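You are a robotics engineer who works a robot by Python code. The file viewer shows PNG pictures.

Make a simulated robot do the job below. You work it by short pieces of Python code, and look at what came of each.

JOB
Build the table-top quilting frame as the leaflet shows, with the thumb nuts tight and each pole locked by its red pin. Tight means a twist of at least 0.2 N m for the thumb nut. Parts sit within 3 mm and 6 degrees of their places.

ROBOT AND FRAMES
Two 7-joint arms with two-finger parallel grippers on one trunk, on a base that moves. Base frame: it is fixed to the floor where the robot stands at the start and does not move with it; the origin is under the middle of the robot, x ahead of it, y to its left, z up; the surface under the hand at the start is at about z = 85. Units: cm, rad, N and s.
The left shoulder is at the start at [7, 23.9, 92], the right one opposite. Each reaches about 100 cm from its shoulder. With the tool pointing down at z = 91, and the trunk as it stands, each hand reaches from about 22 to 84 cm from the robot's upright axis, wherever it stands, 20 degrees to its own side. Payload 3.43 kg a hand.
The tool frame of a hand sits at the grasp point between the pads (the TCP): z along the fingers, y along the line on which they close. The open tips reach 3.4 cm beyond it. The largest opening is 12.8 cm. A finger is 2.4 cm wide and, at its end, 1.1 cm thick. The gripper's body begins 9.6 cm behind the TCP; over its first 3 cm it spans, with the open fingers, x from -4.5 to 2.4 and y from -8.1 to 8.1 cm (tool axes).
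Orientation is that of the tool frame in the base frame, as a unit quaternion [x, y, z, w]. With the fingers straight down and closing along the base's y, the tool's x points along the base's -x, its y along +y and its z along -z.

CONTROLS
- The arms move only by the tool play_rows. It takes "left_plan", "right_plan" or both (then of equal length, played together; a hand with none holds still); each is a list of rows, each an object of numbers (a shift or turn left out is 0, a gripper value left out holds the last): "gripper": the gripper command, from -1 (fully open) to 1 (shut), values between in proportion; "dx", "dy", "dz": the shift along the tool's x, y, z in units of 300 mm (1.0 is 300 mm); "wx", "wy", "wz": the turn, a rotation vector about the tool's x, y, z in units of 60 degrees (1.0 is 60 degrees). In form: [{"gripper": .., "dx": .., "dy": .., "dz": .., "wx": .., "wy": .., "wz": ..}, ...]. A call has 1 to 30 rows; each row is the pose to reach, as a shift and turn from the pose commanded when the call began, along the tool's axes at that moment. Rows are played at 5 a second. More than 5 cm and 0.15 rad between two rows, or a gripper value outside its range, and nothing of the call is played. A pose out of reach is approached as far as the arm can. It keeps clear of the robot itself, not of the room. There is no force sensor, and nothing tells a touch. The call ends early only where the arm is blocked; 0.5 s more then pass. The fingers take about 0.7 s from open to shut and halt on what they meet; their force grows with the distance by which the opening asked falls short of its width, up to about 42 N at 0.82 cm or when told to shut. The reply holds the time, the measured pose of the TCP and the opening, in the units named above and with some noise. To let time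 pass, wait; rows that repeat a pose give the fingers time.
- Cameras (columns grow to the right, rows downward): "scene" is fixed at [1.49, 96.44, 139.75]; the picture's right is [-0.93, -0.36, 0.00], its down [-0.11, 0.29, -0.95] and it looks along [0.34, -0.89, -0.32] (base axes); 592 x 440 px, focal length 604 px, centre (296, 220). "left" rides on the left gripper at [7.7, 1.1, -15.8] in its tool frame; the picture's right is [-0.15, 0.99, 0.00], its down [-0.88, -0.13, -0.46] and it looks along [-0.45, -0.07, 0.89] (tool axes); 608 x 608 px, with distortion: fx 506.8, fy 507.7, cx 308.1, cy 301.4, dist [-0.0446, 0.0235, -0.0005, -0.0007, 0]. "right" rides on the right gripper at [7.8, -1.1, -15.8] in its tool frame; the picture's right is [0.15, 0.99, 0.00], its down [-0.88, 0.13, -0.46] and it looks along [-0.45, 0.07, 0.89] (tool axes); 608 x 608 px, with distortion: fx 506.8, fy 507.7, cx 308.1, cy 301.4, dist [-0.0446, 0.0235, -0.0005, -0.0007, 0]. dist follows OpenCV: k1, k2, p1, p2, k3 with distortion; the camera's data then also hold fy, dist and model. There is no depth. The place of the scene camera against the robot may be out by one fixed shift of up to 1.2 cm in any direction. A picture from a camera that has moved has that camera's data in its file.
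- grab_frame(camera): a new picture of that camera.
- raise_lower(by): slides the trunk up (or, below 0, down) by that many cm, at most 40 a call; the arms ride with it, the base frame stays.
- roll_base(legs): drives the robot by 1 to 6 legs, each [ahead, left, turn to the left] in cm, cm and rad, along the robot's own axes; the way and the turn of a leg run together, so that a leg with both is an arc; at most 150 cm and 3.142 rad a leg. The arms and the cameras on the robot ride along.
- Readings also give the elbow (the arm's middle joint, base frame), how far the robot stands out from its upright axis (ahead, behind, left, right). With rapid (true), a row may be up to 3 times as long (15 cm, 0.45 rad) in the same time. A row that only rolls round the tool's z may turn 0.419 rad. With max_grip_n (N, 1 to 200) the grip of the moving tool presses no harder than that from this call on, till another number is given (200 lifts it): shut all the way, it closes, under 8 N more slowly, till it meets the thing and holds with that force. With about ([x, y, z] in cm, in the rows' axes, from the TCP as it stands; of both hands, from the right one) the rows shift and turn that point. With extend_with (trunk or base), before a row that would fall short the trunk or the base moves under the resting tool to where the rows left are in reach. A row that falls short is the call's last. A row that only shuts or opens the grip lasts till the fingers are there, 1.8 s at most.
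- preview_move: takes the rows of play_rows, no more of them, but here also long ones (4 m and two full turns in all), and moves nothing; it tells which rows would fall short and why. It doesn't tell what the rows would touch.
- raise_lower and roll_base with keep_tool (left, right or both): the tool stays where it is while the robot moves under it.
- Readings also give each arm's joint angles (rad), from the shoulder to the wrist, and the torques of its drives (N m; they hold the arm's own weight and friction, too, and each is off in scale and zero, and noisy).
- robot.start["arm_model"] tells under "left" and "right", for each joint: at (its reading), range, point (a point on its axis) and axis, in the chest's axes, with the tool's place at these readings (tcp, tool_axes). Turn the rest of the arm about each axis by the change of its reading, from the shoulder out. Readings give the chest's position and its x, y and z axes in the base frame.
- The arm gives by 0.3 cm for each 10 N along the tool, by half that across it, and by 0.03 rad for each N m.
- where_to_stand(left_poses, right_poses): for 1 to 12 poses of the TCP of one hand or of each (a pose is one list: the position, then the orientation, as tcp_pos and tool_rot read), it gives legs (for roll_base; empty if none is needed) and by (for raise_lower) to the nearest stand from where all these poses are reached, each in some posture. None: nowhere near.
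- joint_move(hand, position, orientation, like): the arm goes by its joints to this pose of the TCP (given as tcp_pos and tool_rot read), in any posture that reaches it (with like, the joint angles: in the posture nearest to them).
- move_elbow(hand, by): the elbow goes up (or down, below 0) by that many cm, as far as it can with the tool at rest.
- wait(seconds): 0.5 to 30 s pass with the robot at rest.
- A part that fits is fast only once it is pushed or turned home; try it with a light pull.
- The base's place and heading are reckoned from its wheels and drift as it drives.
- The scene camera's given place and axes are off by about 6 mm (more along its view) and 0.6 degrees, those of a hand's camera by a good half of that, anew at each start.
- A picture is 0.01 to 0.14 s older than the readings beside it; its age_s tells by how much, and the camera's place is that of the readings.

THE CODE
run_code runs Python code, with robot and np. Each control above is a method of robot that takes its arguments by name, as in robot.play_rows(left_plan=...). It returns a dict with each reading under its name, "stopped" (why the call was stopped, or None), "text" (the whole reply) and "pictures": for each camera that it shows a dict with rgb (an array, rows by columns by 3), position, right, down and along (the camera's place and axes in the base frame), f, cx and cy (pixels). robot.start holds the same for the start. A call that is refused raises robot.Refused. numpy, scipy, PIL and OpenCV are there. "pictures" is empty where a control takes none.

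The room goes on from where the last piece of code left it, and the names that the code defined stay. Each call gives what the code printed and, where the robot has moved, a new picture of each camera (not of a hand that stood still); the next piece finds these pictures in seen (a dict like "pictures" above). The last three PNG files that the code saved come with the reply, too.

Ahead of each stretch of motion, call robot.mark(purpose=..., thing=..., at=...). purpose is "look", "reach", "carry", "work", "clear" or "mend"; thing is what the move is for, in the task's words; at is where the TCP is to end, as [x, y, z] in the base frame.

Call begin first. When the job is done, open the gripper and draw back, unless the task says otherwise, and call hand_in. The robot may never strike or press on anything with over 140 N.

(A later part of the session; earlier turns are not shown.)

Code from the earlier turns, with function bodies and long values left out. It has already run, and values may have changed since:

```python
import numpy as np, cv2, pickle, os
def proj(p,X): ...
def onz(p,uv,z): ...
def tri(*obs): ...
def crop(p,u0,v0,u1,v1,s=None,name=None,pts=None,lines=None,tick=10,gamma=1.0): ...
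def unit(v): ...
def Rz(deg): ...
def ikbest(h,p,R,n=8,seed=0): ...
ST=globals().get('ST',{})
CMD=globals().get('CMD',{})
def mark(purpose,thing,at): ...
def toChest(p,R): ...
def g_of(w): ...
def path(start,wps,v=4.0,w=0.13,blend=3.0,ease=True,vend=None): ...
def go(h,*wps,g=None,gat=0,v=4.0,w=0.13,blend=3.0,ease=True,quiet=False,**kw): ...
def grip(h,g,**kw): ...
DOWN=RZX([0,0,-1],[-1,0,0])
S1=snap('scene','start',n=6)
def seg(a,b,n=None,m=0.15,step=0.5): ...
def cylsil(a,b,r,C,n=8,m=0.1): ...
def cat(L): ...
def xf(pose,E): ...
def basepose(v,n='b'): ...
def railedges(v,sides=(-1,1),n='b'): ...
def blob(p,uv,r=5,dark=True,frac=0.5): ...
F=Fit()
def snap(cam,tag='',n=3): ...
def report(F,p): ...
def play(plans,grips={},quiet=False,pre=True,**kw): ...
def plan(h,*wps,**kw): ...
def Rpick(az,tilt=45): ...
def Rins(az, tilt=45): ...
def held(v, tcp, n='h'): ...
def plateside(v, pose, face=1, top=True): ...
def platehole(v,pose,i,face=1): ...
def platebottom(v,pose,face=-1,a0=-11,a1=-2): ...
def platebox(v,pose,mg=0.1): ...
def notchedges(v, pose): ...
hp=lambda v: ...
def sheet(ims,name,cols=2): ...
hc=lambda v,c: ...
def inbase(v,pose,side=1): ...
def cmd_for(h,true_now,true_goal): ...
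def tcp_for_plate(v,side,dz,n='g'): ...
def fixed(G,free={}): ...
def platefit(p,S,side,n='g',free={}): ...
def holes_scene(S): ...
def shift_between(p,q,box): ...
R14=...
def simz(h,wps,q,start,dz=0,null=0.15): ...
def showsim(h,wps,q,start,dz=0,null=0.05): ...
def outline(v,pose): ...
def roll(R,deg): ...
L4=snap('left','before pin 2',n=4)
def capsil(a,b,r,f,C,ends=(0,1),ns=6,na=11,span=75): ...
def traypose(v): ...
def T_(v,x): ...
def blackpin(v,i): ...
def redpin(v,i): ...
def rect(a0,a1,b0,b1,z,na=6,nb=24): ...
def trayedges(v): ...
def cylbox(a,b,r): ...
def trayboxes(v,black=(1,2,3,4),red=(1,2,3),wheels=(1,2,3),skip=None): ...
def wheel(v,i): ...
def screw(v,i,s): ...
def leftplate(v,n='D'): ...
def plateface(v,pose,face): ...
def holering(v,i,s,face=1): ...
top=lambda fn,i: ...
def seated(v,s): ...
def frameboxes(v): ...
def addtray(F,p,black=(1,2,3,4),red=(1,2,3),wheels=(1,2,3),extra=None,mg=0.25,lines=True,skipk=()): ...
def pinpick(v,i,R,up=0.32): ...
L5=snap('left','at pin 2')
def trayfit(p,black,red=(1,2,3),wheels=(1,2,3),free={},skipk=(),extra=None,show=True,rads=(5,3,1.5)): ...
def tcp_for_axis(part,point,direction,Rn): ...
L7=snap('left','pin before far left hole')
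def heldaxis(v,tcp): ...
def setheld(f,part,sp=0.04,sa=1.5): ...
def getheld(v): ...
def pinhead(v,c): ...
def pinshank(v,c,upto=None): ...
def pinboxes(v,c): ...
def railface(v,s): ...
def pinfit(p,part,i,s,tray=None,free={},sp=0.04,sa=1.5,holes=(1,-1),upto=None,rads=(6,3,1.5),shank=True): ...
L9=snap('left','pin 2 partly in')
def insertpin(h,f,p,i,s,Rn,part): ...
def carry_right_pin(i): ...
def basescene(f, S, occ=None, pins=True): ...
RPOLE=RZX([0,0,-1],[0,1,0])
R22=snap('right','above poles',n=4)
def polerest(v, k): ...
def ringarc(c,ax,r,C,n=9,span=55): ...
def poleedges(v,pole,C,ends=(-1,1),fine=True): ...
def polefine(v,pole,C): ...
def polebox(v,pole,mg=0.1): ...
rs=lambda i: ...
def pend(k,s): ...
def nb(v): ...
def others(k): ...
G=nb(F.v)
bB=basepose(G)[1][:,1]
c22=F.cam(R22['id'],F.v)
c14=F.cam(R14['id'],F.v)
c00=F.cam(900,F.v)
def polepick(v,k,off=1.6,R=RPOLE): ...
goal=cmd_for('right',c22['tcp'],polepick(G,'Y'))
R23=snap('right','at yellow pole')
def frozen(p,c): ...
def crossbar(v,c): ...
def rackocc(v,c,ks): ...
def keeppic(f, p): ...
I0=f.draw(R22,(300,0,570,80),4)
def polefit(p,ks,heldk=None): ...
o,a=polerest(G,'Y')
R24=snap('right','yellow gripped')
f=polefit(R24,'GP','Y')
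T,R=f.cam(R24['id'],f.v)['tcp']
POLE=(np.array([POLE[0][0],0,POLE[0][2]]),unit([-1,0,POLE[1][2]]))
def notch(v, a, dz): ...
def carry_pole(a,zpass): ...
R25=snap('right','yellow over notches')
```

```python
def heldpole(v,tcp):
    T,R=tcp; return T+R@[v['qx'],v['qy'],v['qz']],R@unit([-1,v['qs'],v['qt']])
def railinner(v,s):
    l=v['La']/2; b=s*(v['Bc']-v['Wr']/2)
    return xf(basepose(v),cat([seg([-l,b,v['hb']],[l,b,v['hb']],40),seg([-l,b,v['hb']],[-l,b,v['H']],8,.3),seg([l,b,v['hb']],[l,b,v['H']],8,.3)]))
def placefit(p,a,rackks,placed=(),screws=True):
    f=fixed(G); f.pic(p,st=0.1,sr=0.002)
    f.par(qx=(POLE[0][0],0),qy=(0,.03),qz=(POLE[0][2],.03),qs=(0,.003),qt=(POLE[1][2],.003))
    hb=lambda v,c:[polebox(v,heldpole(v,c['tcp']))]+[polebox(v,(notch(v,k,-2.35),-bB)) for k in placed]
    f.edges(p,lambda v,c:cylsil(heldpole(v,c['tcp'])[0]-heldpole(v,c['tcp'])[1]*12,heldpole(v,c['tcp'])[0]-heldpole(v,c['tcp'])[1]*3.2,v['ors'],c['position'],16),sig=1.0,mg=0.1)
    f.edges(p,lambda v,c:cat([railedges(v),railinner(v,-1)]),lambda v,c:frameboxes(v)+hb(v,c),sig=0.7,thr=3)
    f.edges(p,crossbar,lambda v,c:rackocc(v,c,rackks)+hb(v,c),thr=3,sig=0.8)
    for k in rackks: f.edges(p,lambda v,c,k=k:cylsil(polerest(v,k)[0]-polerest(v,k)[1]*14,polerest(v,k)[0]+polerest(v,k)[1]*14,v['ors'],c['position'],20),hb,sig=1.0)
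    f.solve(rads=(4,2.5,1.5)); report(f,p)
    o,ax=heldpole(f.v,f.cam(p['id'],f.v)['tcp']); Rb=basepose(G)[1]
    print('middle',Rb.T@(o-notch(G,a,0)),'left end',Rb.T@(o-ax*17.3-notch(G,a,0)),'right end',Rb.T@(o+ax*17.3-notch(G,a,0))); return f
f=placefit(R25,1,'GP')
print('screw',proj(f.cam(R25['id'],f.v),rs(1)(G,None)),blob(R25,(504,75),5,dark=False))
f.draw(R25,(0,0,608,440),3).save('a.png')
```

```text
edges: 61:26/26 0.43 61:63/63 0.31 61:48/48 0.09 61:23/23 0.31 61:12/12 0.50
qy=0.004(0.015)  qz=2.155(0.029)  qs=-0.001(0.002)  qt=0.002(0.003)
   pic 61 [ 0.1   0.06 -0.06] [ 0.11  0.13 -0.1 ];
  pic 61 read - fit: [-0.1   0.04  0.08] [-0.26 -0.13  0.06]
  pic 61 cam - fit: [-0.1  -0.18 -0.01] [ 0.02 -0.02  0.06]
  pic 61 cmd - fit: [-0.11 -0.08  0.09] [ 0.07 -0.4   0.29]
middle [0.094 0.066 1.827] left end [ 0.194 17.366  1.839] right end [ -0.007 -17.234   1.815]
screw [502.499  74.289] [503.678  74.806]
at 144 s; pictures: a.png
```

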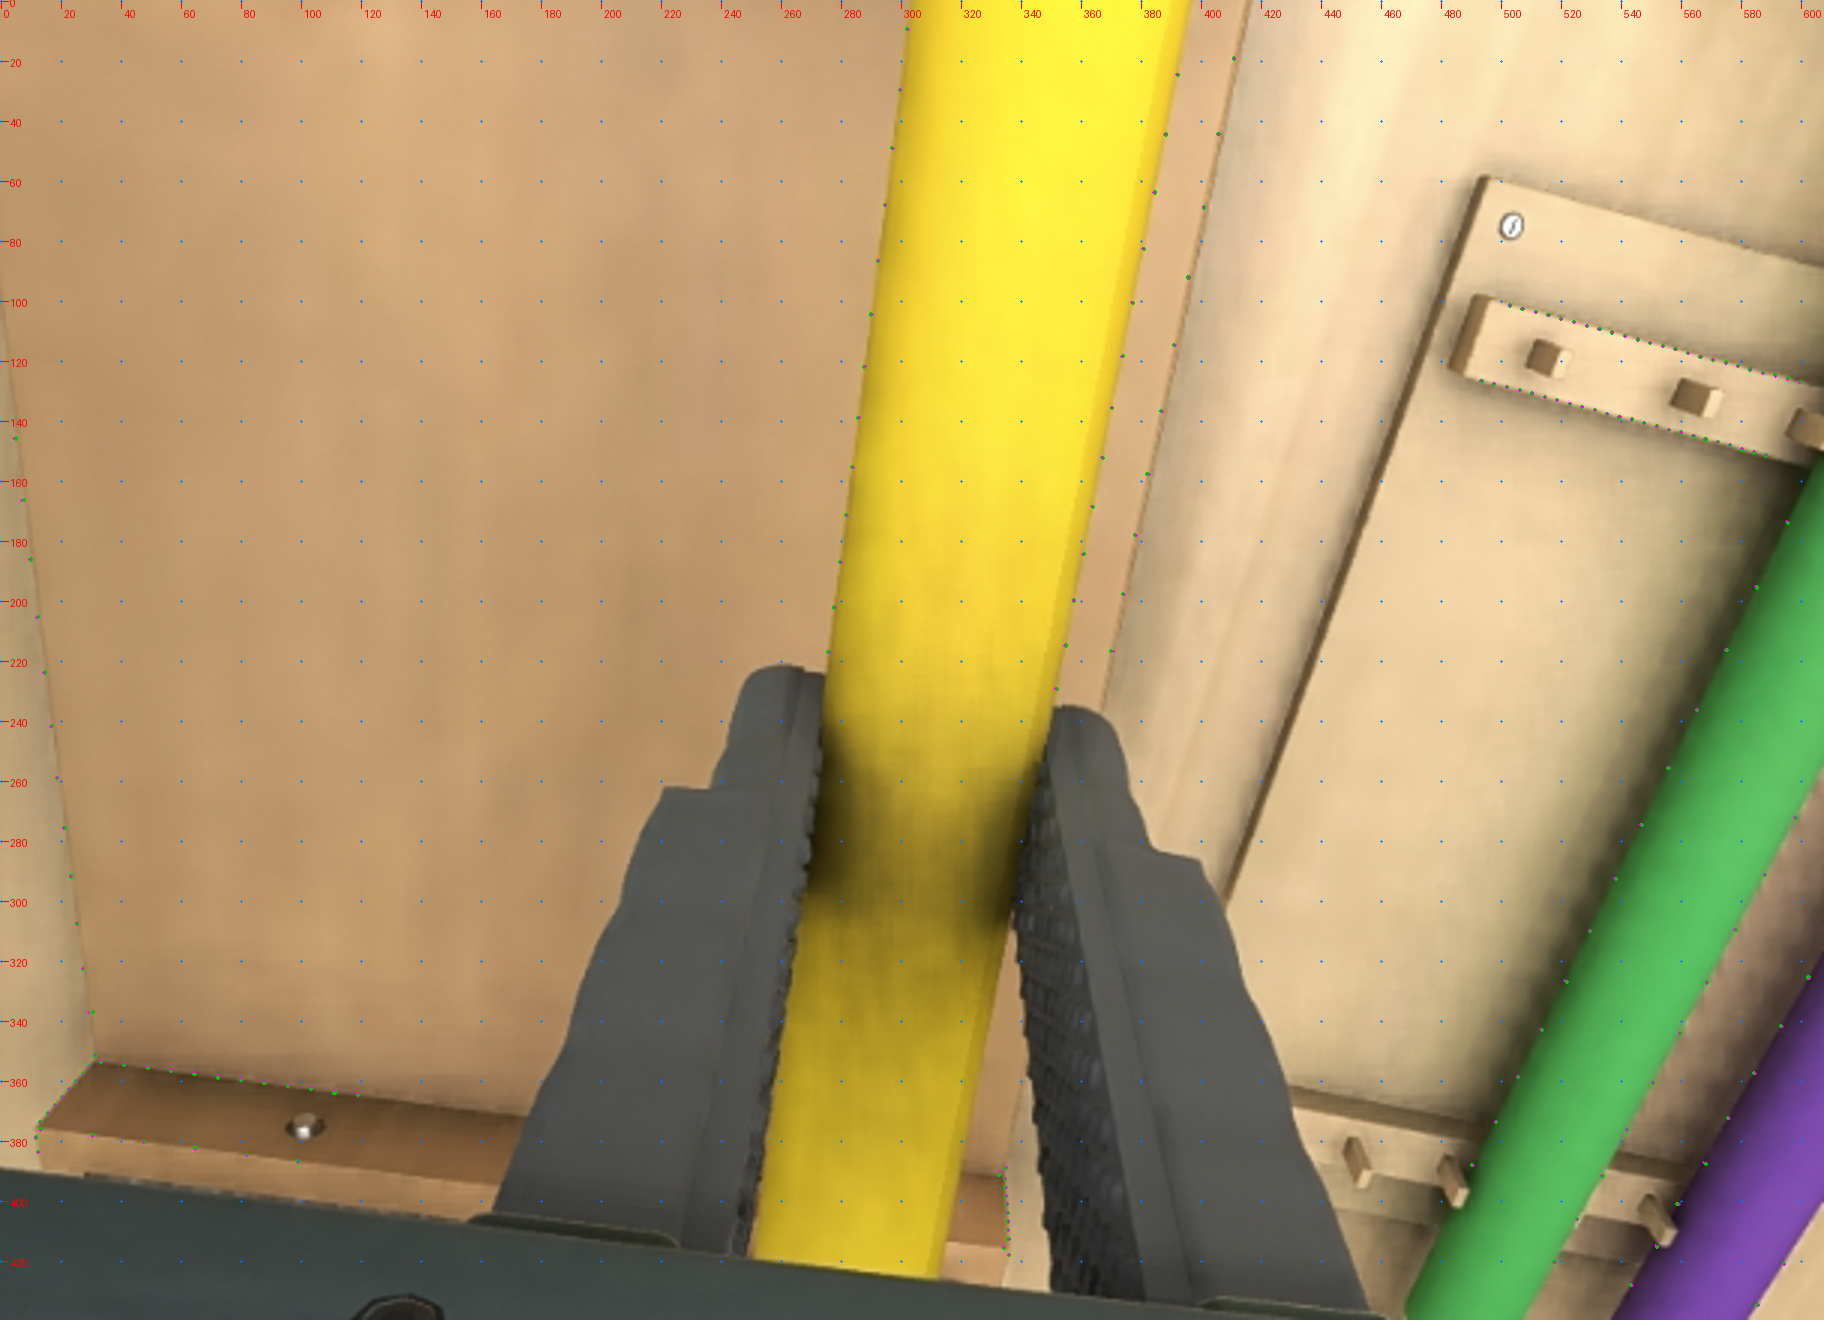

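```python
def lower_pole(f,p,a,rackks,placed):
    now=f.cam(p['id'],f.v)['tcp']; part=heldpole(f.v,(np.zeros(3),np.eye(3)))
    at=lambda dz:cmd_for('right',now,tcp_for_axis(part,notch(G,a,dz),-bB,Rz(G['byaw'])@RPOLE))
    go('right',at(1.6),at(0.55),v=0.55,blend=0)
    q=snap('right','pole entering'); f2=placefit(q,a,rackks,placed); print(ST['right_joint torques'])
    return q,f2,at
q,f2,at=lower_pole(f,R25,1,'GP',())
```

```text
right t=145.1 tcp [ 48.98 -27.9  102.72] err [-0.01 -0.05 -0.03] [-0.08  0.22  0.09] width 2.69 q [ 1.64  0.47 -1.68  1.97 -1.56  1.47 -0.17] stopped None
edges: 62:26/26 0.44 62:46/46 0.21 62:46/46 0.10 62:22/22 0.27 62:9/9 0.56
qy=0.005(0.015)  qz=2.155(0.029)  qs=-0.001(0.002)  qt=0.002(0.003)
   pic 62 [ 0.13  0.08 -0.03] [ 0.03  0.09 -0.15];
  pic 62 read - fit: [-0.14 -0.08 -0.03] [-0.06 -0.08  0.21]
  pic 62 cam - fit: [-0.13 -0.16  0.14] [-0.01 -0.01  0.07]
  pic 62 cmd - fit: [-0.13 -0.02  0.01] [ 0.02 -0.3   0.12]
middle [ 0.025 -0.051  0.635] left end [-0.027 17.249  0.649] right end [  0.077 -17.351   0.622]
[25.64, -0.26, 10.94, -0.46, -0.01, 0.1, 0.05]
at 145 s; pictures: scene, right
```

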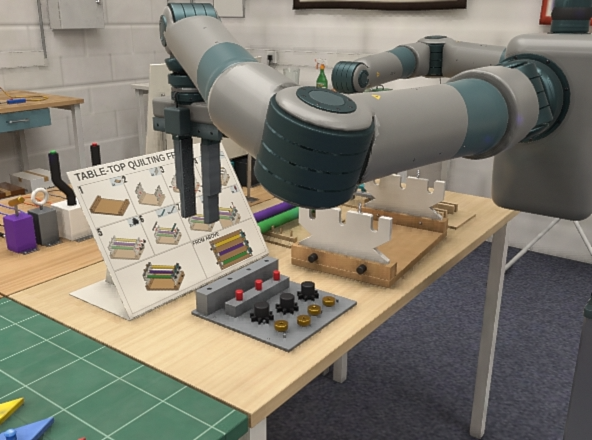

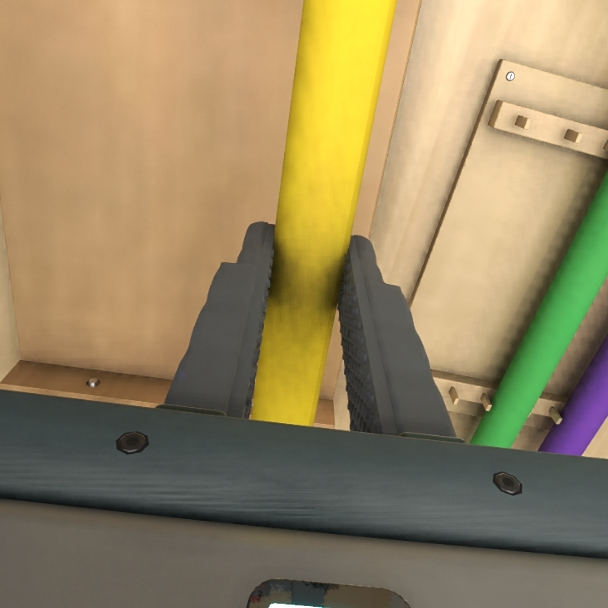

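```python
g=at(-2.6); go('right',(g[0]+bB*0.03,g[1]),v=0.8)
q=snap('right','yellow seated'); f2=placefit(q,1,'GP',()); print(ST['right_joint torques'])
```

```text
right t=146.8 tcp [ 49.1  -27.79  99.44] err [0.22 0.1  1.11] [ 0.07 -0.17 -0.4 ] width 2.69 q [ 1.58  0.47 -1.71  1.97 -1.63  1.44 -0.16] stopped None
edges: 63:26/26 0.44 63:10/10 0.20 63:37/37 0.11 63:16/16 0.16 63:3/3 0.82
qy=0.005(0.015)  qz=2.155(0.029)  qs=-0.001(0.002)  qt=0.002(0.003)
   pic 63 [ 0.06  0.02 -0.03] [ 0.02 -0.01 -0.02];
  pic 63 read - fit: [ 0.    0.01 -0.02] [-0.04 -0.01  0.02]
  pic 63 cam - fit: [-0.24 -0.12  0.18] [0.01 0.05 0.01]
  pic 63 cmd - fit: [-0.22 -0.09 -1.14] [-0.11  0.16  0.43]
middle [ 0.035 -0.023 -2.65 ] left end [-0.023 17.277 -2.623] right end [  0.093 -17.323  -2.676]
[13.42, -1.77, 1.69, -0.21, 0.17, -0.48, -0.31]
at 147 s; pictures: scene, right
```

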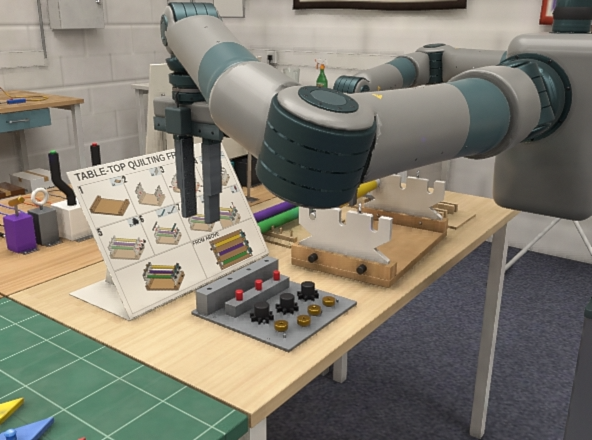

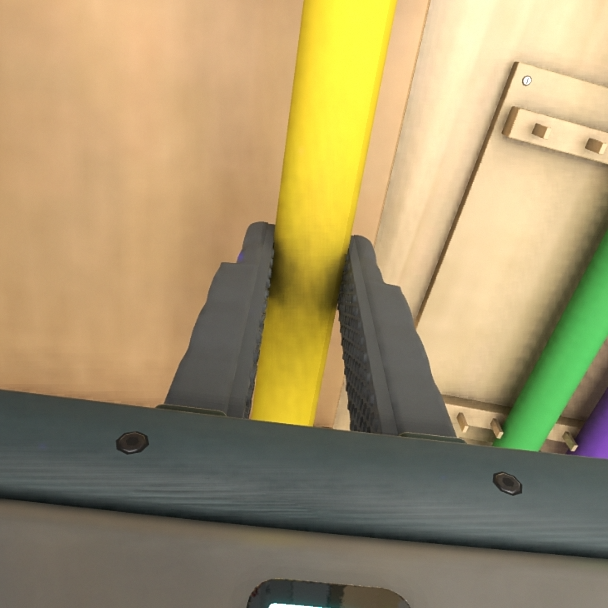

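```python
def cmd_for(h,true_now,true_goal,ref=None):
    c=CMD[h] if ref is None else ref['cmd']
    return c[0]+(true_goal[0]-true_now[0]), true_goal[1]@true_now[1].T@c[1]
def lower_pole(f,p,a,rackks,placed):
    now=f.cam(p['id'],f.v)['tcp']; part=heldpole(f.v,(np.zeros(3),np.eye(3)))
    at=lambda dz:cmd_for('right',now,tcp_for_axis(part,notch(G,a,dz),-bB,Rz(G['byaw'])@RPOLE),p)
    go('right',at(1.6),at(0.55),v=0.55,blend=0)
    q=snap('right','pole entering'); f2=placefit(q,a,rackks,placed)
    o,ax=heldpole(f2.v,f2.cam(q['id'],f2.v)['tcp']); dz=(o-notch(G,a,0))[2]
    if dz>0.8 or abs(ax[2])>0.012: print('BLOCKED'); return False
    go('right',at(-2.8),v=0.8); q=snap('right','pole seated'); f2=placefit(q,a,rackks,placed); return True
p0,R0_=CMD['right']; p0=p0+[0,0,1.05]
mark('clear','yellow pole',p0+[0,0,8])
play({'right':[(p0,R0_)]*3},{'right':[None,g_of(4.4)]},quiet=True)
T,R=polepick(G,'P'); T=T+[-0.12,0.05,0]
go('right',(p0+[0,0,4.5],R0_),v=2.5,ease=False,quiet=True)
mark('reach','purple pole',T)
go('right',(p0+[0,0,7],R0_),([58,T[1],104],R),(T+[0,0,8],R),(T,R),v=3.5,blend=2)
R26=snap('right','at purple pole')
f=polefit(R26,'GP'); T,R=f.cam(R26['id'],f.v)['tcp']; o,a=polerest(G,'P'); print('pole in tool',R.T@(o-T),R.T@a)
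```

```text
right t=151.7 tcp [ 74.4  -29.73  90.46] err [ 0.23 -0.02 -0.1 ] [-0.18  0.14  0.11] width 4.37 q [ 1.43  0.13 -1.69  0.76 -1.57  1.37 -0.93] stopped None
edges: 64:15/15 0.26 64:19/19 0.24 64:34/34 0.06 64:0/0 0.00

   pic 64 [ 0.12 -0.03 -0.03] [ 0.01 -0.01 -0.03];
  pic 64 read - fit: [ 0.01  0.04 -0.  ] [-0.12  0.02  0.08]
  pic 64 cam - fit: [-0.16 -0.03 -0.04] [0.13 0.05 0.  ]
  pic 64 cmd - fit: [-0.23  0.06  0.1 ] [ 0.06 -0.12 -0.03]
pole in tool [-1.589 -0.105  2.101] [-1.    -0.001  0.001]
at 152 s; pictures: scene, right
```

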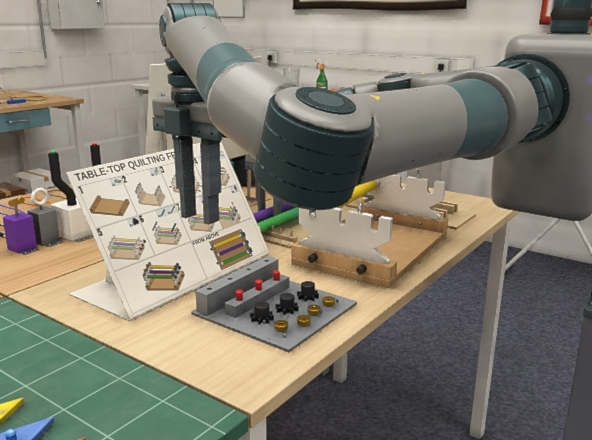

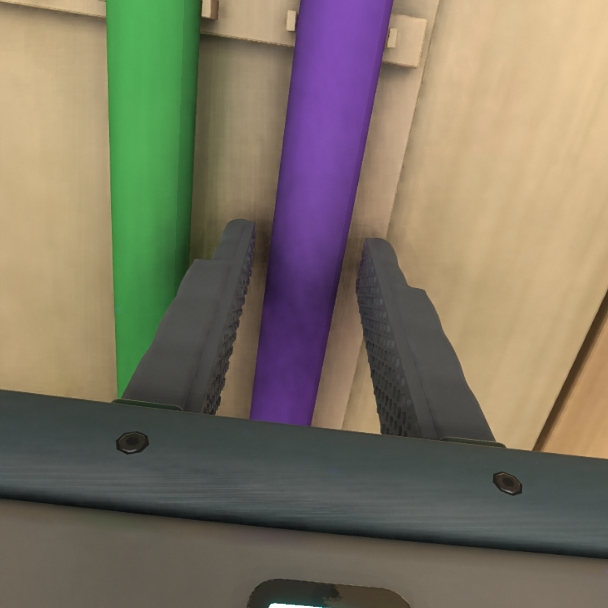

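```python
grip('right',1.0)
R27=snap('right','purple gripped')
f=polefit(R27,'G','P'); T,R=f.cam(R27['id'],f.v)['tcp']; POLE=(R.T@(o-T),R.T@a); print('pole in tool',POLE)
POLE=(np.array([POLE[0][0],0,POLE[0][2]]),unit([-1,0,POLE[1][2]]))
carry_pole(0,105.3)
R28=snap('right','purple over notches')
f=placefit(R28,0,'G',(1,))
f.draw(R28,(0,0,608,440),2).save('a.png')
```

```text
right t=152.7 tcp [ 74.38 -29.69  90.44] err [ 0.21  0.02 -0.12] [-0.18  0.14 -0.05] width 2.67 q [ 1.43  0.13 -1.69  0.76 -1.58  1.37 -0.93] stopped None
edges: 65:16/16 0.13 65:22/22 0.15 65:0/0 0.00

   pic 65 [ 0.09 -0.02 -0.1 ] [ 0.02 -0.02  0.  ];
  pic 65 read - fit: [0.03 0.04 0.07] [-0.12  0.02 -0.03]
  pic 65 cam - fit: [-0.14 -0.03  0.03] [0.08 0.08 0.03]
  pic 65 cmd - fit: [-0.19  0.03  0.19] [ 0.06 -0.12  0.02]
pole in tool (array([-1.62 , -0.064,  2.008]), array([-1.   ,  0.   ,  0.001]))
right t=157.5 tcp [ 41.45 -28.2  103.87] err [-0.16 -0.03  0.01] [-0.06  0.23  0.01] width 2.67 q [ 1.67  0.5  -1.67  2.2  -1.53  1.48  0.04] stopped None
edges: 66:27/27 0.12 66:21/21 0.24 66:0/0 0.00 66:6/7 0.48
qy=-0.007(0.015)  qz=2.014(0.028)  qs=-0.000(0.002)  qt=0.001(0.003)
   pic 66 [-0.05  0.08  0.05] [0.05 0.   0.09];
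  pic 66 read - fit: [-0.01 -0.06 -0.04] [-0.02  0.01 -0.11]
  pic 66 cam - fit: [ 0.02 -0.15 -0.05] [-0.12  0.07 -0.07]
  pic 66 cmd - fit: [ 0.16 -0.04 -0.05] [ 0.03 -0.22 -0.12]
middle [-0.163  0.05   1.944] left end [-0.196 17.35   1.932] right end [ -0.13  -17.25    1.956]
at 158 s; pictures: scene, right, a.png
```

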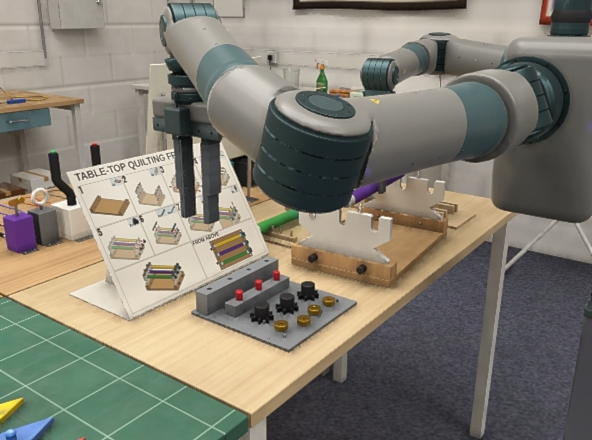

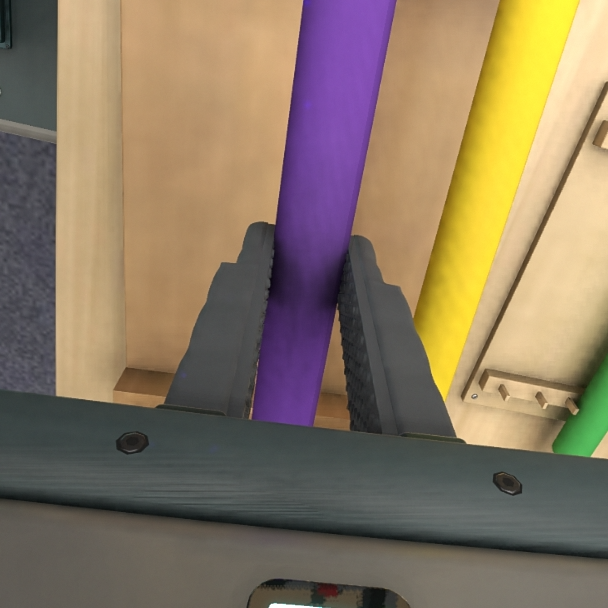

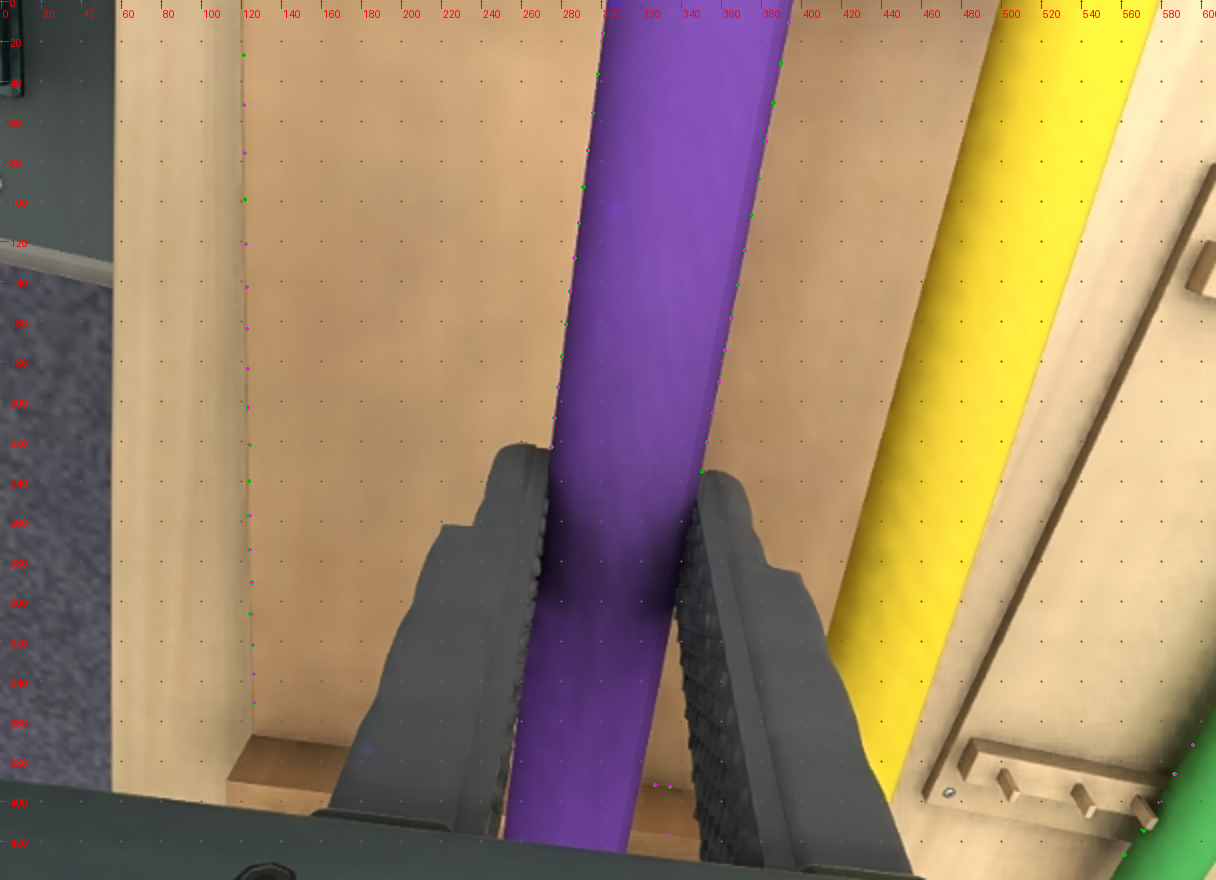

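```python
def gripboxes(pose,w,mg=0.25):
    B=[]
    for s in(-1,1):
        for z0,z1,t in[(0,3.4+mg,1.2),(-9.7,0.3,1.65)]:
            m=mg*(1 if z0==0 else 0.5); ys=sorted([s*(w/2-m),s*(w/2+t+m)]); B.append((pose,[-1.2-m,ys[0],z0],[1.2+m,ys[1],z1]))
    return B
f=placefit(R28,0,'G',(1,)); print('screw',proj(f.cam(R28['id'],f.v),rs(0)(G,None)),blob(R28,(474,395),4,dark=True))
ok=lower_pole(f,R28,0,'G',(1,))
```

```text
edges: 66:27/27 0.12 66:41/41 0.36 66:0/0 0.00 66:5/7 0.20
qy=-0.007(0.015)  qz=2.014(0.028)  qs=-0.000(0.002)  qt=0.001(0.003)
   pic 66 [-0.03  0.06  0.03] [0.13 0.02 0.29];
  pic 66 read - fit: [-0.03 -0.04 -0.03] [-0.11 -0.01 -0.3 ]
  pic 66 cam - fit: [-0.01 -0.13 -0.04] [-0.21  0.05 -0.26]
  pic 66 cmd - fit: [ 0.13 -0.02 -0.03] [-0.05 -0.24 -0.31]
middle [-0.139  0.032  1.926] left end [-0.23  17.332  1.939] right end [ -0.048 -17.268   1.912]
screw [473.732 396.94 ] [473.954 396.06 ]
right t=158.7 tcp [ 41.53 -28.19 102.68] err [-0.23  0.    0.19] [0.62 0.   0.24] width 2.66 q [ 1.64  0.5  -1.68  2.2  -1.57  1.46  0.04] stopped None
edges: 67:27/27 0.10 67:34/34 0.21 67:0/0 0.00 67:5/5 0.24
qy=-0.011(0.014)  qz=2.003(0.028)  qs=0.001(0.002)  qt=0.002(0.003)
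   pic 67 [-0.11  0.14  0.04] [0.11 0.02 0.14];
  pic 67 read - fit: [ 0.01 -0.13  0.02] [-0.09 -0.1  -0.02]
  pic 67 cam - fit: [ 0.08 -0.17  0.05] [ 0.12  0.12 -0.27]
  pic 67 cmd - fit: [ 0.23 -0.13 -0.17] [-0.71 -0.1  -0.26]
middle [-0.09   0.144  0.678] left end [-0.093 17.443  0.889] right end [ -0.087 -17.155   0.467]
BLOCKED
at 159 s; pictures: scene, right
```

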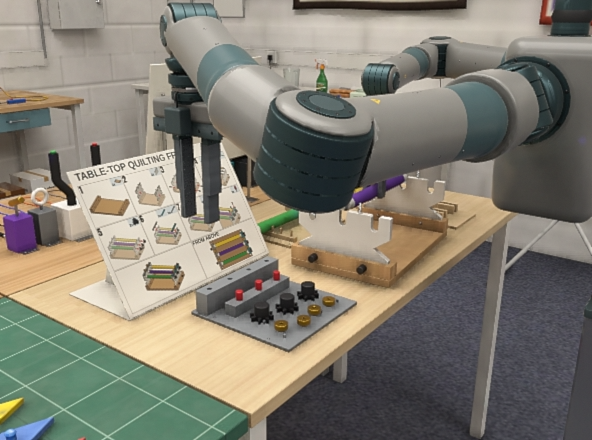

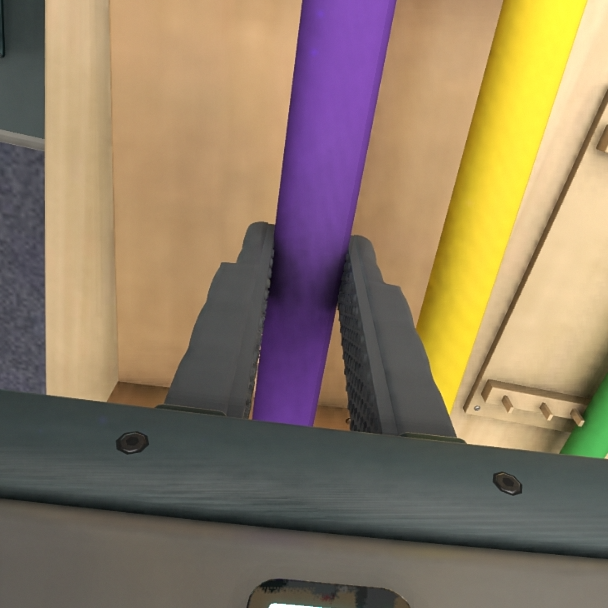

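```python
p0,R0_=CMD['right']; bA=basepose(G)[1][:,0]
mark('mend','purple pole',p0-[0,0,3.3])
p1=p0-bB*0.14+bA*0.07
play({'right':[(p0+[0,0,0.45]-bB*0.1+bA*0.05,R0_),(p1+[0,0,0.45],R0_),(p1,R0_),(p1-[0,0,0.35],R0_)]})
q=snap('right','pole entering'); f2=placefit(q,0,'G',(1,))
```

```text
right t=160.0 tcp [ 41.82 -28.25 102.14] err [-0.01  0.07  0.  ] [ 0.18  0.17 -0.33] width 2.69 q [ 1.64  0.5  -1.7   2.19 -1.59  1.46  0.05] stopped None
edges: 68:27/27 0.13 68:33/33 0.35 68:0/0 0.00 68:4/4 0.71
qy=-0.010(0.014)  qz=2.002(0.028)  qs=0.001(0.002)  qt=0.002(0.003)
   pic 68 [-0.05  0.08  0.07] [ 0.09 -0.02  0.18];
  pic 68 read - fit: [ 0.06 -0.04 -0.08] [-0.07 -0.01 -0.2 ]
  pic 68 cam - fit: [ 0.01 -0.12 -0.03] [-0.05  0.13 -0.27]
  pic 68 cmd - fit: [ 0.07 -0.11 -0.09] [-0.25 -0.18  0.13]
middle [ 0.127 -0.05   0.258] left end [ 0.248 17.25   0.333] right end [  0.005 -17.349   0.182]
at 160 s; pictures: scene, right
```

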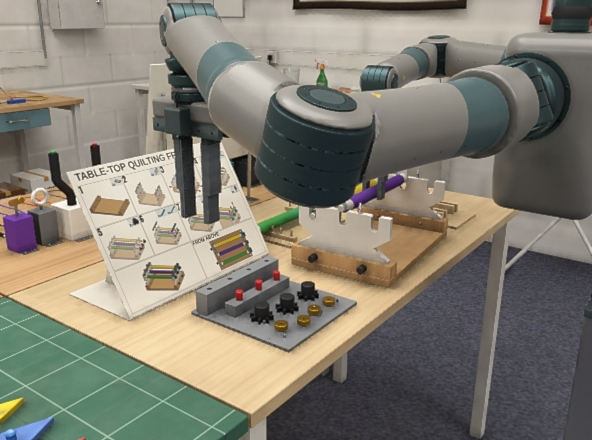

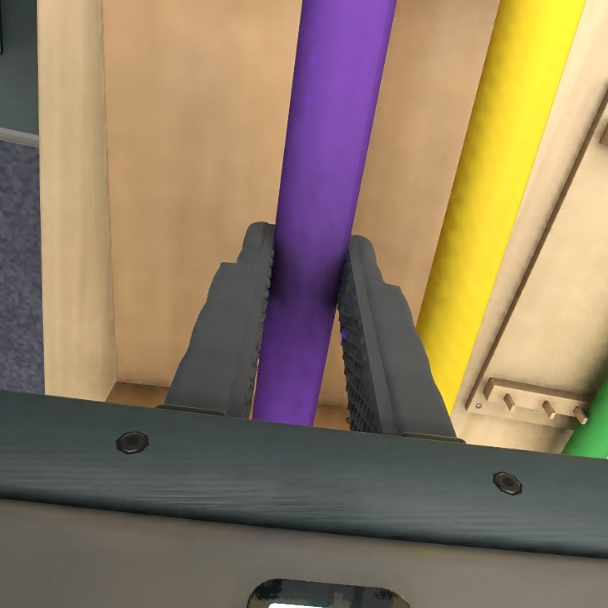

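```python
p0,R0_=CMD['right']; mark('carry','purple pole',p0-[0,0,3])
R1_=Rz(0.2)@R0_
go('right',(p0-bA*0.08+[0,0,-0.6],R1_),(p0-bA*0.08+[0,0,-3.05],R1_),v=0.8,blend=0)
q=snap('right','purple seated'); f2=placefit(q,0,'G',(1,))
o_,ax=heldpole(f2.v,f2.cam(q['id'],f2.v)['tcp']); dz=(o_-notch(G,0,0))[2]
if dz<-2.4:
    p0,R0_=CMD['right']; p0=p0+[0,0,0.12]
    mark('clear','purple pole',p0+[0,0,8])
    play({'right':[(p0,R0_)]*2},{'right':[g_of(4.4)]},quiet=True)
    T,R=polepick(G,'G'); T=T+[-0.16,0.05,0.05]
    go('right',(p0+[0,0,4.5],R0_),v=2.5,ease=False,quiet=True)
    mark('reach','green pole',T)
    go('right',(p0+[0,0,7],R0_),([57,T[1],105],R),(T+[0,0,8],R),(T,R),v=3.5,blend=2)
    R29=snap('right','at green pole')
    f=polefit(R29,'G'); T,R=f.cam(R29['id'],f.v)['tcp']; o,a=polerest(G,'G'); print('pole in tool',R.T@(o-T),R.T@a)
```

```text
right t=161.4 tcp [ 41.63 -28.2   99.63] err [-0.13  0.13  0.54] [-0.63 -0.37 -0.05] width 2.72 q [ 1.59  0.49 -1.73  2.19 -1.66  1.45  0.06] stopped None
edges: 69:27/27 0.06 69:18/18 0.18 69:0/0 0.00 69:1/1 0.05
qy=-0.008(0.014)  qz=2.006(0.028)  qs=0.000(0.002)  qt=0.001(0.003)
   pic 69 [-0.08 -0.01  0.04] [0.02 0.03 0.06];
  pic 69 read - fit: [0.06 0.12 0.17] [-0.15 -0.14 -0.08]
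  pic 69 cam - fit: [-0.03 -0.14  0.1 ] [-0.05  0.   -0.06]
  pic 69 cmd - fit: [ 0.19 -0.01 -0.37] [ 0.48  0.24 -0.03]
middle [-0.054 -0.162 -2.487] left end [-0.033 17.137 -2.647] right end [ -0.076 -17.462  -2.327]
right t=166.3 tcp [ 68.1  -29.55  90.61] err [-0.06  0.1   0.06] [-0.07 -0.09  0.11] width 4.42 q [ 1.46  0.29 -1.72  1.18 -1.61  1.35 -0.67] stopped None
edges: 70:65/65 0.20 70:35/35 0.15 70:0/0 0.00

   pic 70 [ 0.14  0.03 -0.18] [-0.05  0.02 -0.04];
  pic 70 read - fit: [-0.16  0.03  0.19] [-0.02 -0.12  0.09]
  pic 70 cam - fit: [-0.16 -0.09  0.23] [ 0.13  0.11 -0.02]
  pic 70 cmd - fit: [-0.1  -0.07  0.13] [ 0.05 -0.03 -0.01]
pole in tool [-1.714  0.065  2.118] [-1.    -0.     0.001]
at 166 s; pictures: scene, right
```

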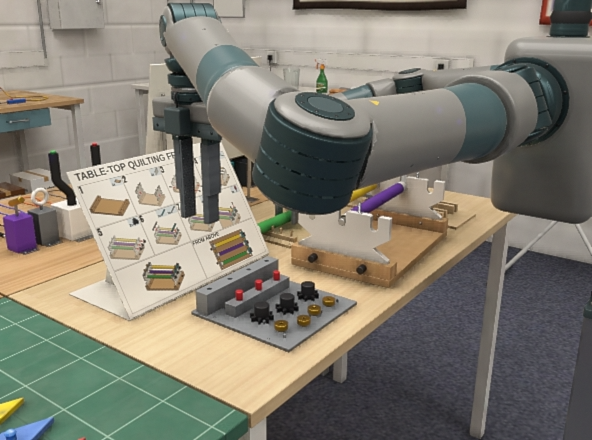

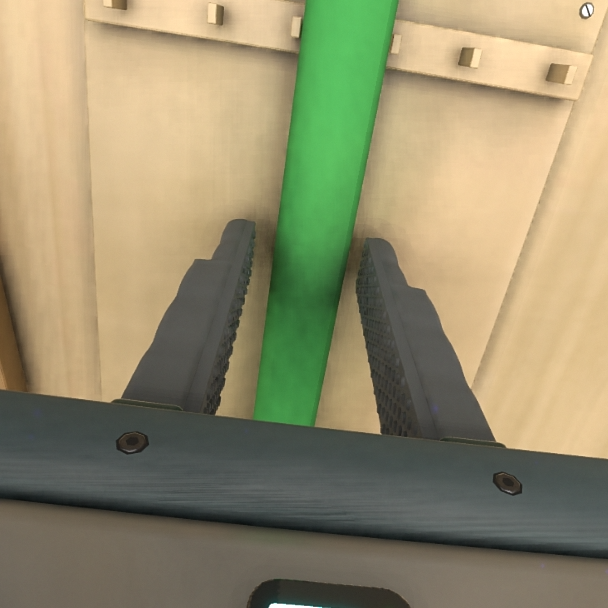

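```python
Zg=R.T@(o-T)
grip('right',1.0)
R30=snap('right','green gripped')
f=polefit(R30,'','G'); T,R=f.cam(R30['id'],f.v)['tcp']; POLE=(R.T@(o-T),R.T@a); print('pole in tool',POLE)
POLE=(np.array([(POLE[0][0]+Zg[0])/2,0,Zg[2]]),unit([-1,0,POLE[1][2]]))
carry_pole(-1,105.3)
R31=snap('right','green over notches'); S18=snap('scene','',n=6)
f=placefit(R31,-1,'',(1,0))
sheet([f.draw(R31,(0,0,608,440),2),crop(S18,285,165,460,290,s=6)],'a.png',1)
```

```text
right t=167.2 tcp [ 68.06 -29.56  90.58] err [-0.1   0.1   0.03] [-0.07 -0.09  0.11] width 2.7 q [ 1.46  0.29 -1.72  1.18 -1.61  1.35 -0.67] stopped None
edges: 71:65/65 0.20 71:0/0 0.00

   pic 71 [ 0.    0.03 -0.2 ] [-0.04  0.02 -0.07];
  pic 71 read - fit: [-0.04  0.04  0.2 ] [-0.02 -0.13  0.13]
  pic 71 cam - fit: [-0.03 -0.08  0.25] [0.11 0.13 0.01]
  pic 71 cmd - fit: [ 0.07 -0.06  0.17] [ 0.05 -0.04  0.02]
pole in tool (array([-1.709,  0.228,  2.083]), array([-1.   ,  0.   ,  0.001]))
right t=172.1 tcp [ 34.02 -28.74 103.92] err [-0.11 -0.07 -0.05] [-0.06  0.23  0.1 ] width 2.7 q [ 1.68  0.48 -1.67  2.41 -1.54  1.47  0.27] stopped None
edges: 72:27/27 0.06 72:23/23 0.28 72:0/0 0.00
qy=-0.005(0.015)  qz=2.119(0.028)  qs=-0.000(0.002)  qt=0.001(0.003)
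   pic 72 [-0.01  0.04 -0.02] [0.04 0.03 0.05];
  pic 72 read - fit: [-0.02 -0.05 -0.03] [-0.09 -0.05  0.01]
  pic 72 cam - fit: [-0.04 -0.11  0.09] [ 0.03  0.11 -0.1 ]
  pic 72 cmd - fit: [0.09 0.01 0.02] [-0.03 -0.28 -0.09]
middle [-0.105 -0.001  1.874] left end [-0.13  17.299  1.892] right end [ -0.079 -17.301   1.857]
at 172 s; pictures: scene, right, a.png
```

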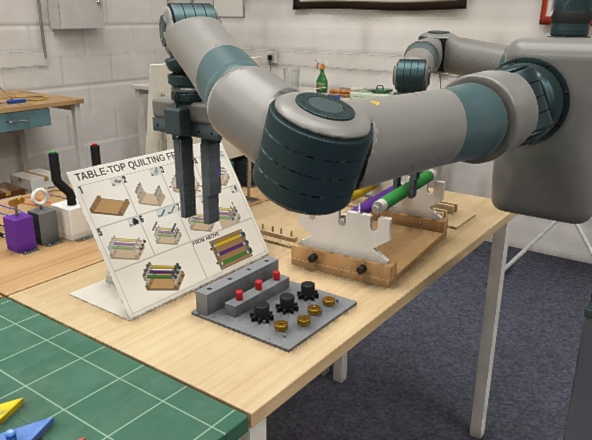

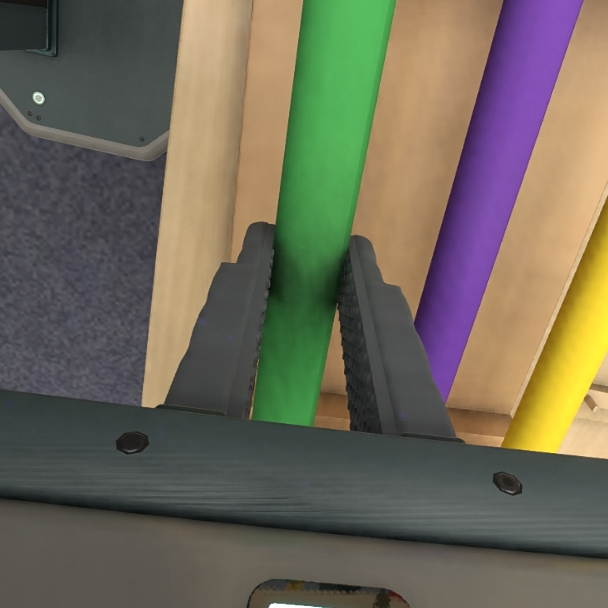

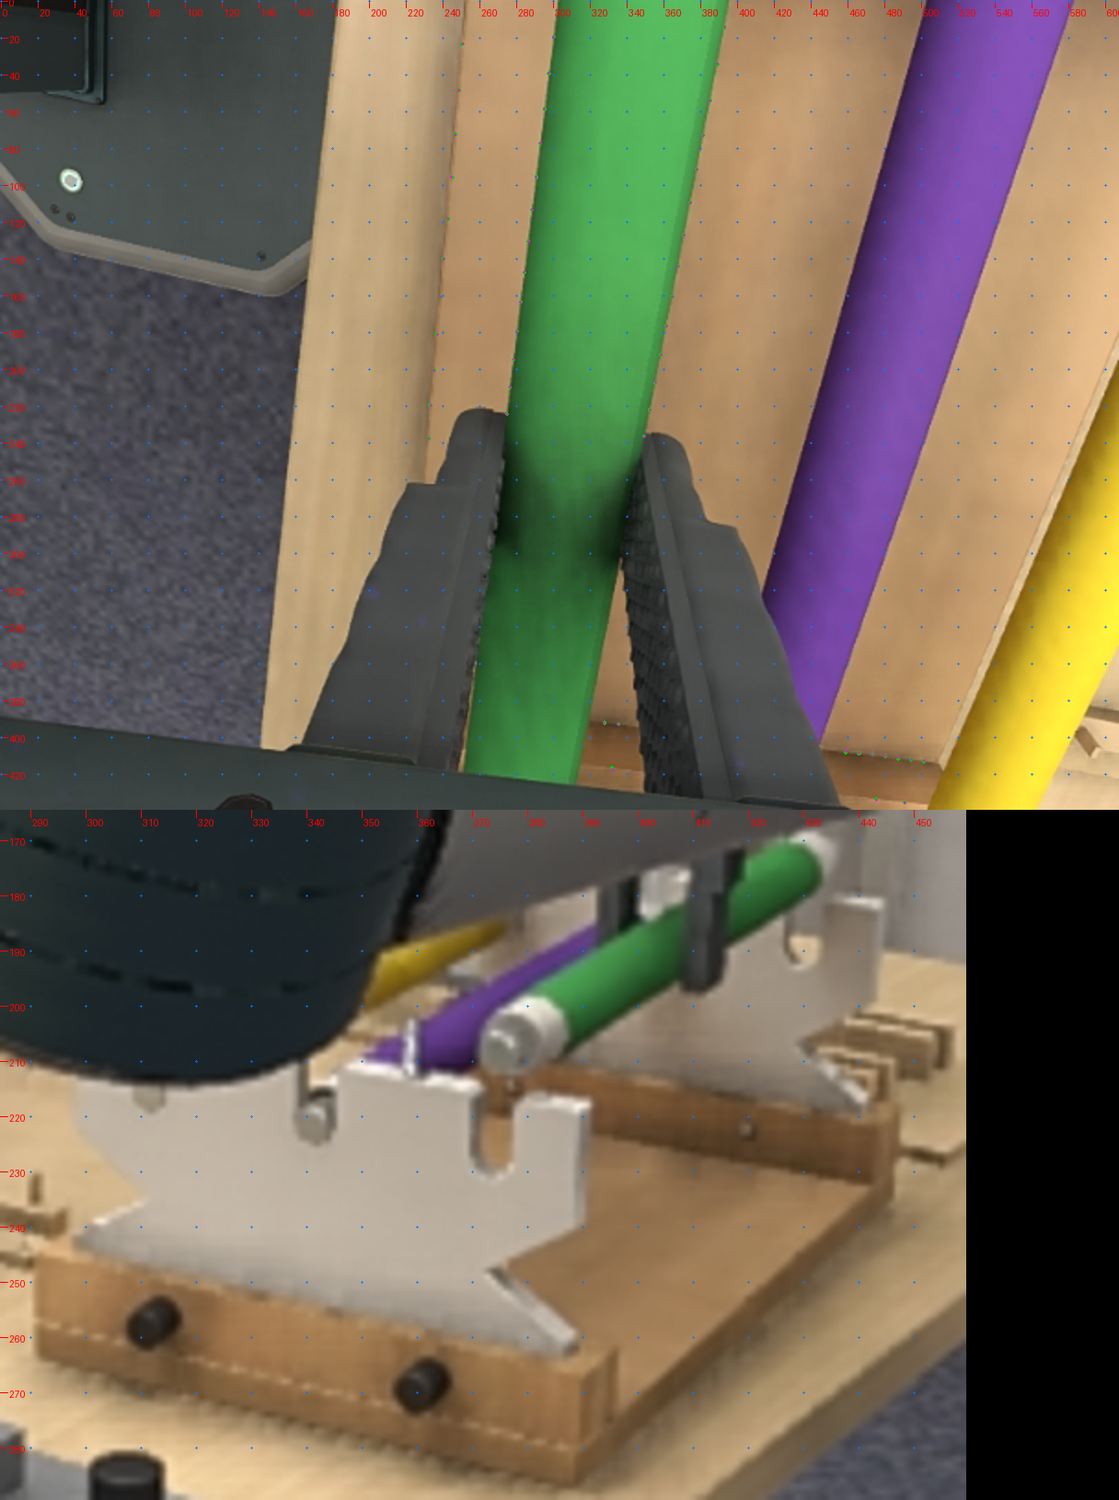

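```python
ok=lower_pole(f,R31,-1,'',(1,0)); print(ok)
```

```text
right t=173.3 tcp [ 34.27 -28.59 102.69] err [0.05 0.07 0.04] [-0.17 -0.09 -0.23] width 2.7 q [ 1.66  0.48 -1.71  2.41 -1.59  1.45  0.29] stopped None
edges: 74:27/27 0.05 74:21/21 0.09 74:0/0 0.00
qy=-0.005(0.015)  qz=2.119(0.028)  qs=-0.000(0.002)  qt=0.001(0.003)
   pic 74 [ 0.02  0.04 -0.04] [0.03 0.01 0.07];
  pic 74 read - fit: [0.02 0.04 0.06] [-0.13 -0.09 -0.06]
  pic 74 cam - fit: [-0.06 -0.18  0.01] [ 0.08  0.1  -0.18]
  pic 74 cmd - fit: [-0.03 -0.04  0.02] [ 0.04 -0.01  0.17]
middle [0.126 0.034 0.556] left end [ 0.205 17.334  0.528] right end [  0.047 -17.266   0.584]
right t=174.9 tcp [ 34.14 -28.64  99.72] err [-0.09  0.03  0.42] [ 0.06  0.04 -0.06] width 2.7 q [ 1.6   0.47 -1.75  2.41 -1.68  1.44  0.29] stopped None
edges: 75:27/27 0.05 75:20/20 0.14 75:0/0 0.00
qy=-0.006(0.015)  qz=2.118(0.028)  qs=0.000(0.002)  qt=0.001(0.003)
   pic 75 [0.   0.   0.15] [-0.02 -0.06  0.11];
  pic 75 read - fit: [-0.02  0.05  0.03] [ 0.01  0.05 -0.09]
  pic 75 cam - fit: [-0.08 -0.11 -0.09] [ 0.06  0.1  -0.18]
  pic 75 cmd - fit: [ 0.06  0.02 -0.4 ] [-0.05  0.01 -0.02]
middle [ 0.034 -0.014 -2.38 ] left end [ 0.05  17.286 -2.383] right end [  0.017 -17.314  -2.377]
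True
at 175 s; pictures: scene, right
```

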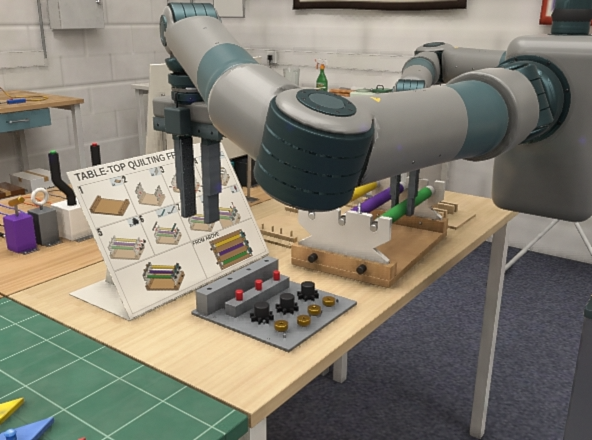

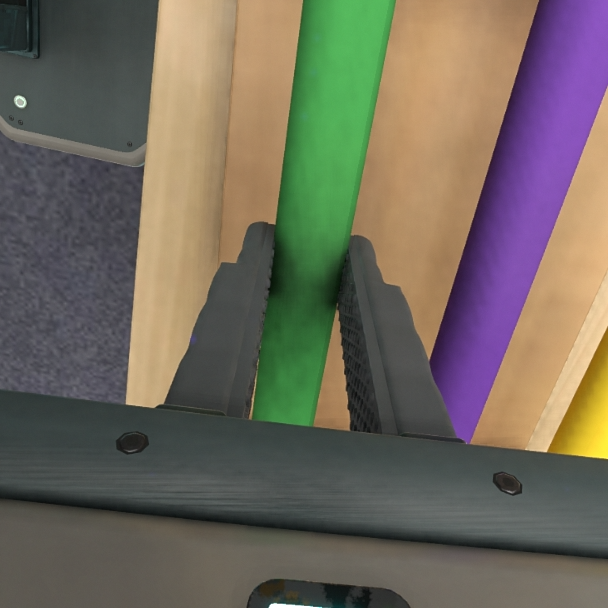

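```python
for uv in[(280.7,323.3),(303.3,318),(314,307),(328,299)]: print('nut',onz(S1,uv,87.0).round(2))
print(tri((L4,(24,158)),(S1,(314,306.5))),tri((L4,(63.5,196.5)),(S1,(328,298.3))))
def best(h,p,R,shift=0,dz=0):
    o=ikbest(h,*toChest(np.array(p,float)-[0,shift,dz],R),n=8)
    o=[a for a in o if a[1][2]<0.3 and a[1][1]<1.9]
    return (round(o[0][0],2),o[0][1].round(2).tolist()) if o else None
for sh in(0,12):
    print('base shifted left by',sh)
    for n,p in[('w1',[38.9,2.8,90.4]),('w2',[38.9,9.8,90.4]),('w3',[40.5,15.5,90.4]),('n1',[33.5,2,89.5]),('n2',[33.5,7,89.5]),('n4',[35,17,89.5]),('red3',[45.9,15.5,91.8])]:
        print(' R',n,best('right',p,RPOLE,sh))
    for n,p in[('n3',[33,11,89.5]),('n4',[35,17,89.5]),('studL near',[36.6,-13,104.5]),('studR far',[46.8,-46.7,104.5]),('studR near',[39.3,-47.3,104.5])]:
        print(' L',n,best('left',p,DOWN,sh))
    for a in(-1,1):
        R=Rins(94.5,0); print(' R wheel ins',a,best('right',notch(G,a,-2.4)-bB*21.5,R,sh), best('right',notch(G,a,-2.4)-bB*27,R,sh))
```

```text
nut [35.08 16.71 87.  ]
nut [32.98 12.63 87.  ]
nut [33.88  7.8  87.  ]
nut [33.61  3.32 87.  ]
(array([33.746,  8.074, 87.176]), array([1.4, 0.4])) (array([33.588,  3.38 , 87.164]), array([0.2, 0.1]))
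base shifted left by 0
 R w1 (np.float64(0.13), [1.45, -0.27, -1.82, 1.51, -1.67, 1.34, 0.23])
 R w2 None
 R w3 None
 R n1 (np.float64(0.13), [1.39, -0.27, -1.81, 1.65, 1.38, -1.4, -2.76])
 R n2 (np.float64(0.03), [1.35, -0.38, -1.78, 1.48, 1.38, -1.43, -2.82])
 R n4 None
 R red3 None
 L n3 (np.float64(0.08), [0.87, 1.16, -1.27, 2.43, 1.14, -1.55, 1.24])
 L n4 (np.float64(0.19), [0.95, 1.3, -1.34, 2.33, 1.2, -1.42, 1.04])
 L studL near (np.float64(0.19), [1.72, 0.46, -1.71, 2.32, 1.62, -1.43, 1.85])
 L studR far (np.float64(0.08), [1.59, -0.33, -1.57, 1.22, 1.59, -1.57, 1.55])
 L studR near (np.float64(0.06), [1.63, -0.34, -1.61, 1.42, 1.63, -1.52, 1.76])
 R wheel ins -1 (np.float64(0.7), [0.97, 1.32, -1.7, 1.71, -0.02, 1.24, -2.3]) (np.float64(0.6), [1.0, 1.34, -1.75, 1.57, -0.01, 1.4, -2.31])
 R wheel ins 1 (np.float64(0.53), [0.57, 0.92, -0.73, 1.29, -0.49, 1.48, -1.76]) (np.float64(0.38), [0.62, 0.94, -0.77, 1.13, -0.45, 1.62, -1.81])
base shifted left by 12
 R w1 (np.float64(0.4), [1.47, 0.0, -1.84, 1.85, -1.74, 1.33, 0.31])
 R w2 (np.float64(0.25), [1.47, -0.16, -1.83, 1.66, -1.7, 1.33, 0.28])
 R w3 (np.float64(0.12), [1.45, -0.28, -1.81, 1.44, -1.66, 1.35, 0.18])
 R n1 (np.float64(0.39), [1.45, -0.01, -1.87, 1.98, -1.81, 1.35, 0.47])
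 R n2 (np.float64(0.28), [1.44, -0.12, -1.85, 1.86, 1.36, -1.36, -2.69])
 R n4 (np.float64(0.08), [1.37, -0.32, -1.78, 1.52, 1.39, -1.42, -2.84])
 R red3 (np.float64(0.12), [1.47, -0.28, -1.79, 1.3, -1.61, 1.36, 0.02])
 L n3 (np.float64(0.07), [1.13, 0.82, -1.58, 2.45, 1.13, -1.59, 1.63])
 L n4 (np.float64(0.11), [1.06, 0.99, -1.46, 2.4, 1.15, -1.56, 1.4])
 L studL near (np.float64(0.4), [1.72, 0.16, -1.7, 2.11, 1.65, -1.41, 1.94])
 L studR far None
 L studR near None
 R wheel ins -1 (np.float64(0.42), [1.22, 1.34, -2.05, 1.4, 0.05, 1.59, -2.38]) (np.float64(0.19), [0.21, 1.22, -0.57, 1.2, -0.33, 1.82, -2.01])
 R wheel ins 1 (np.float64(0.2), [0.7, 0.95, -0.83, 0.92, -0.43, 1.81, -1.88]) None
at 175 s; pictures: none, as the robot has not moved
```

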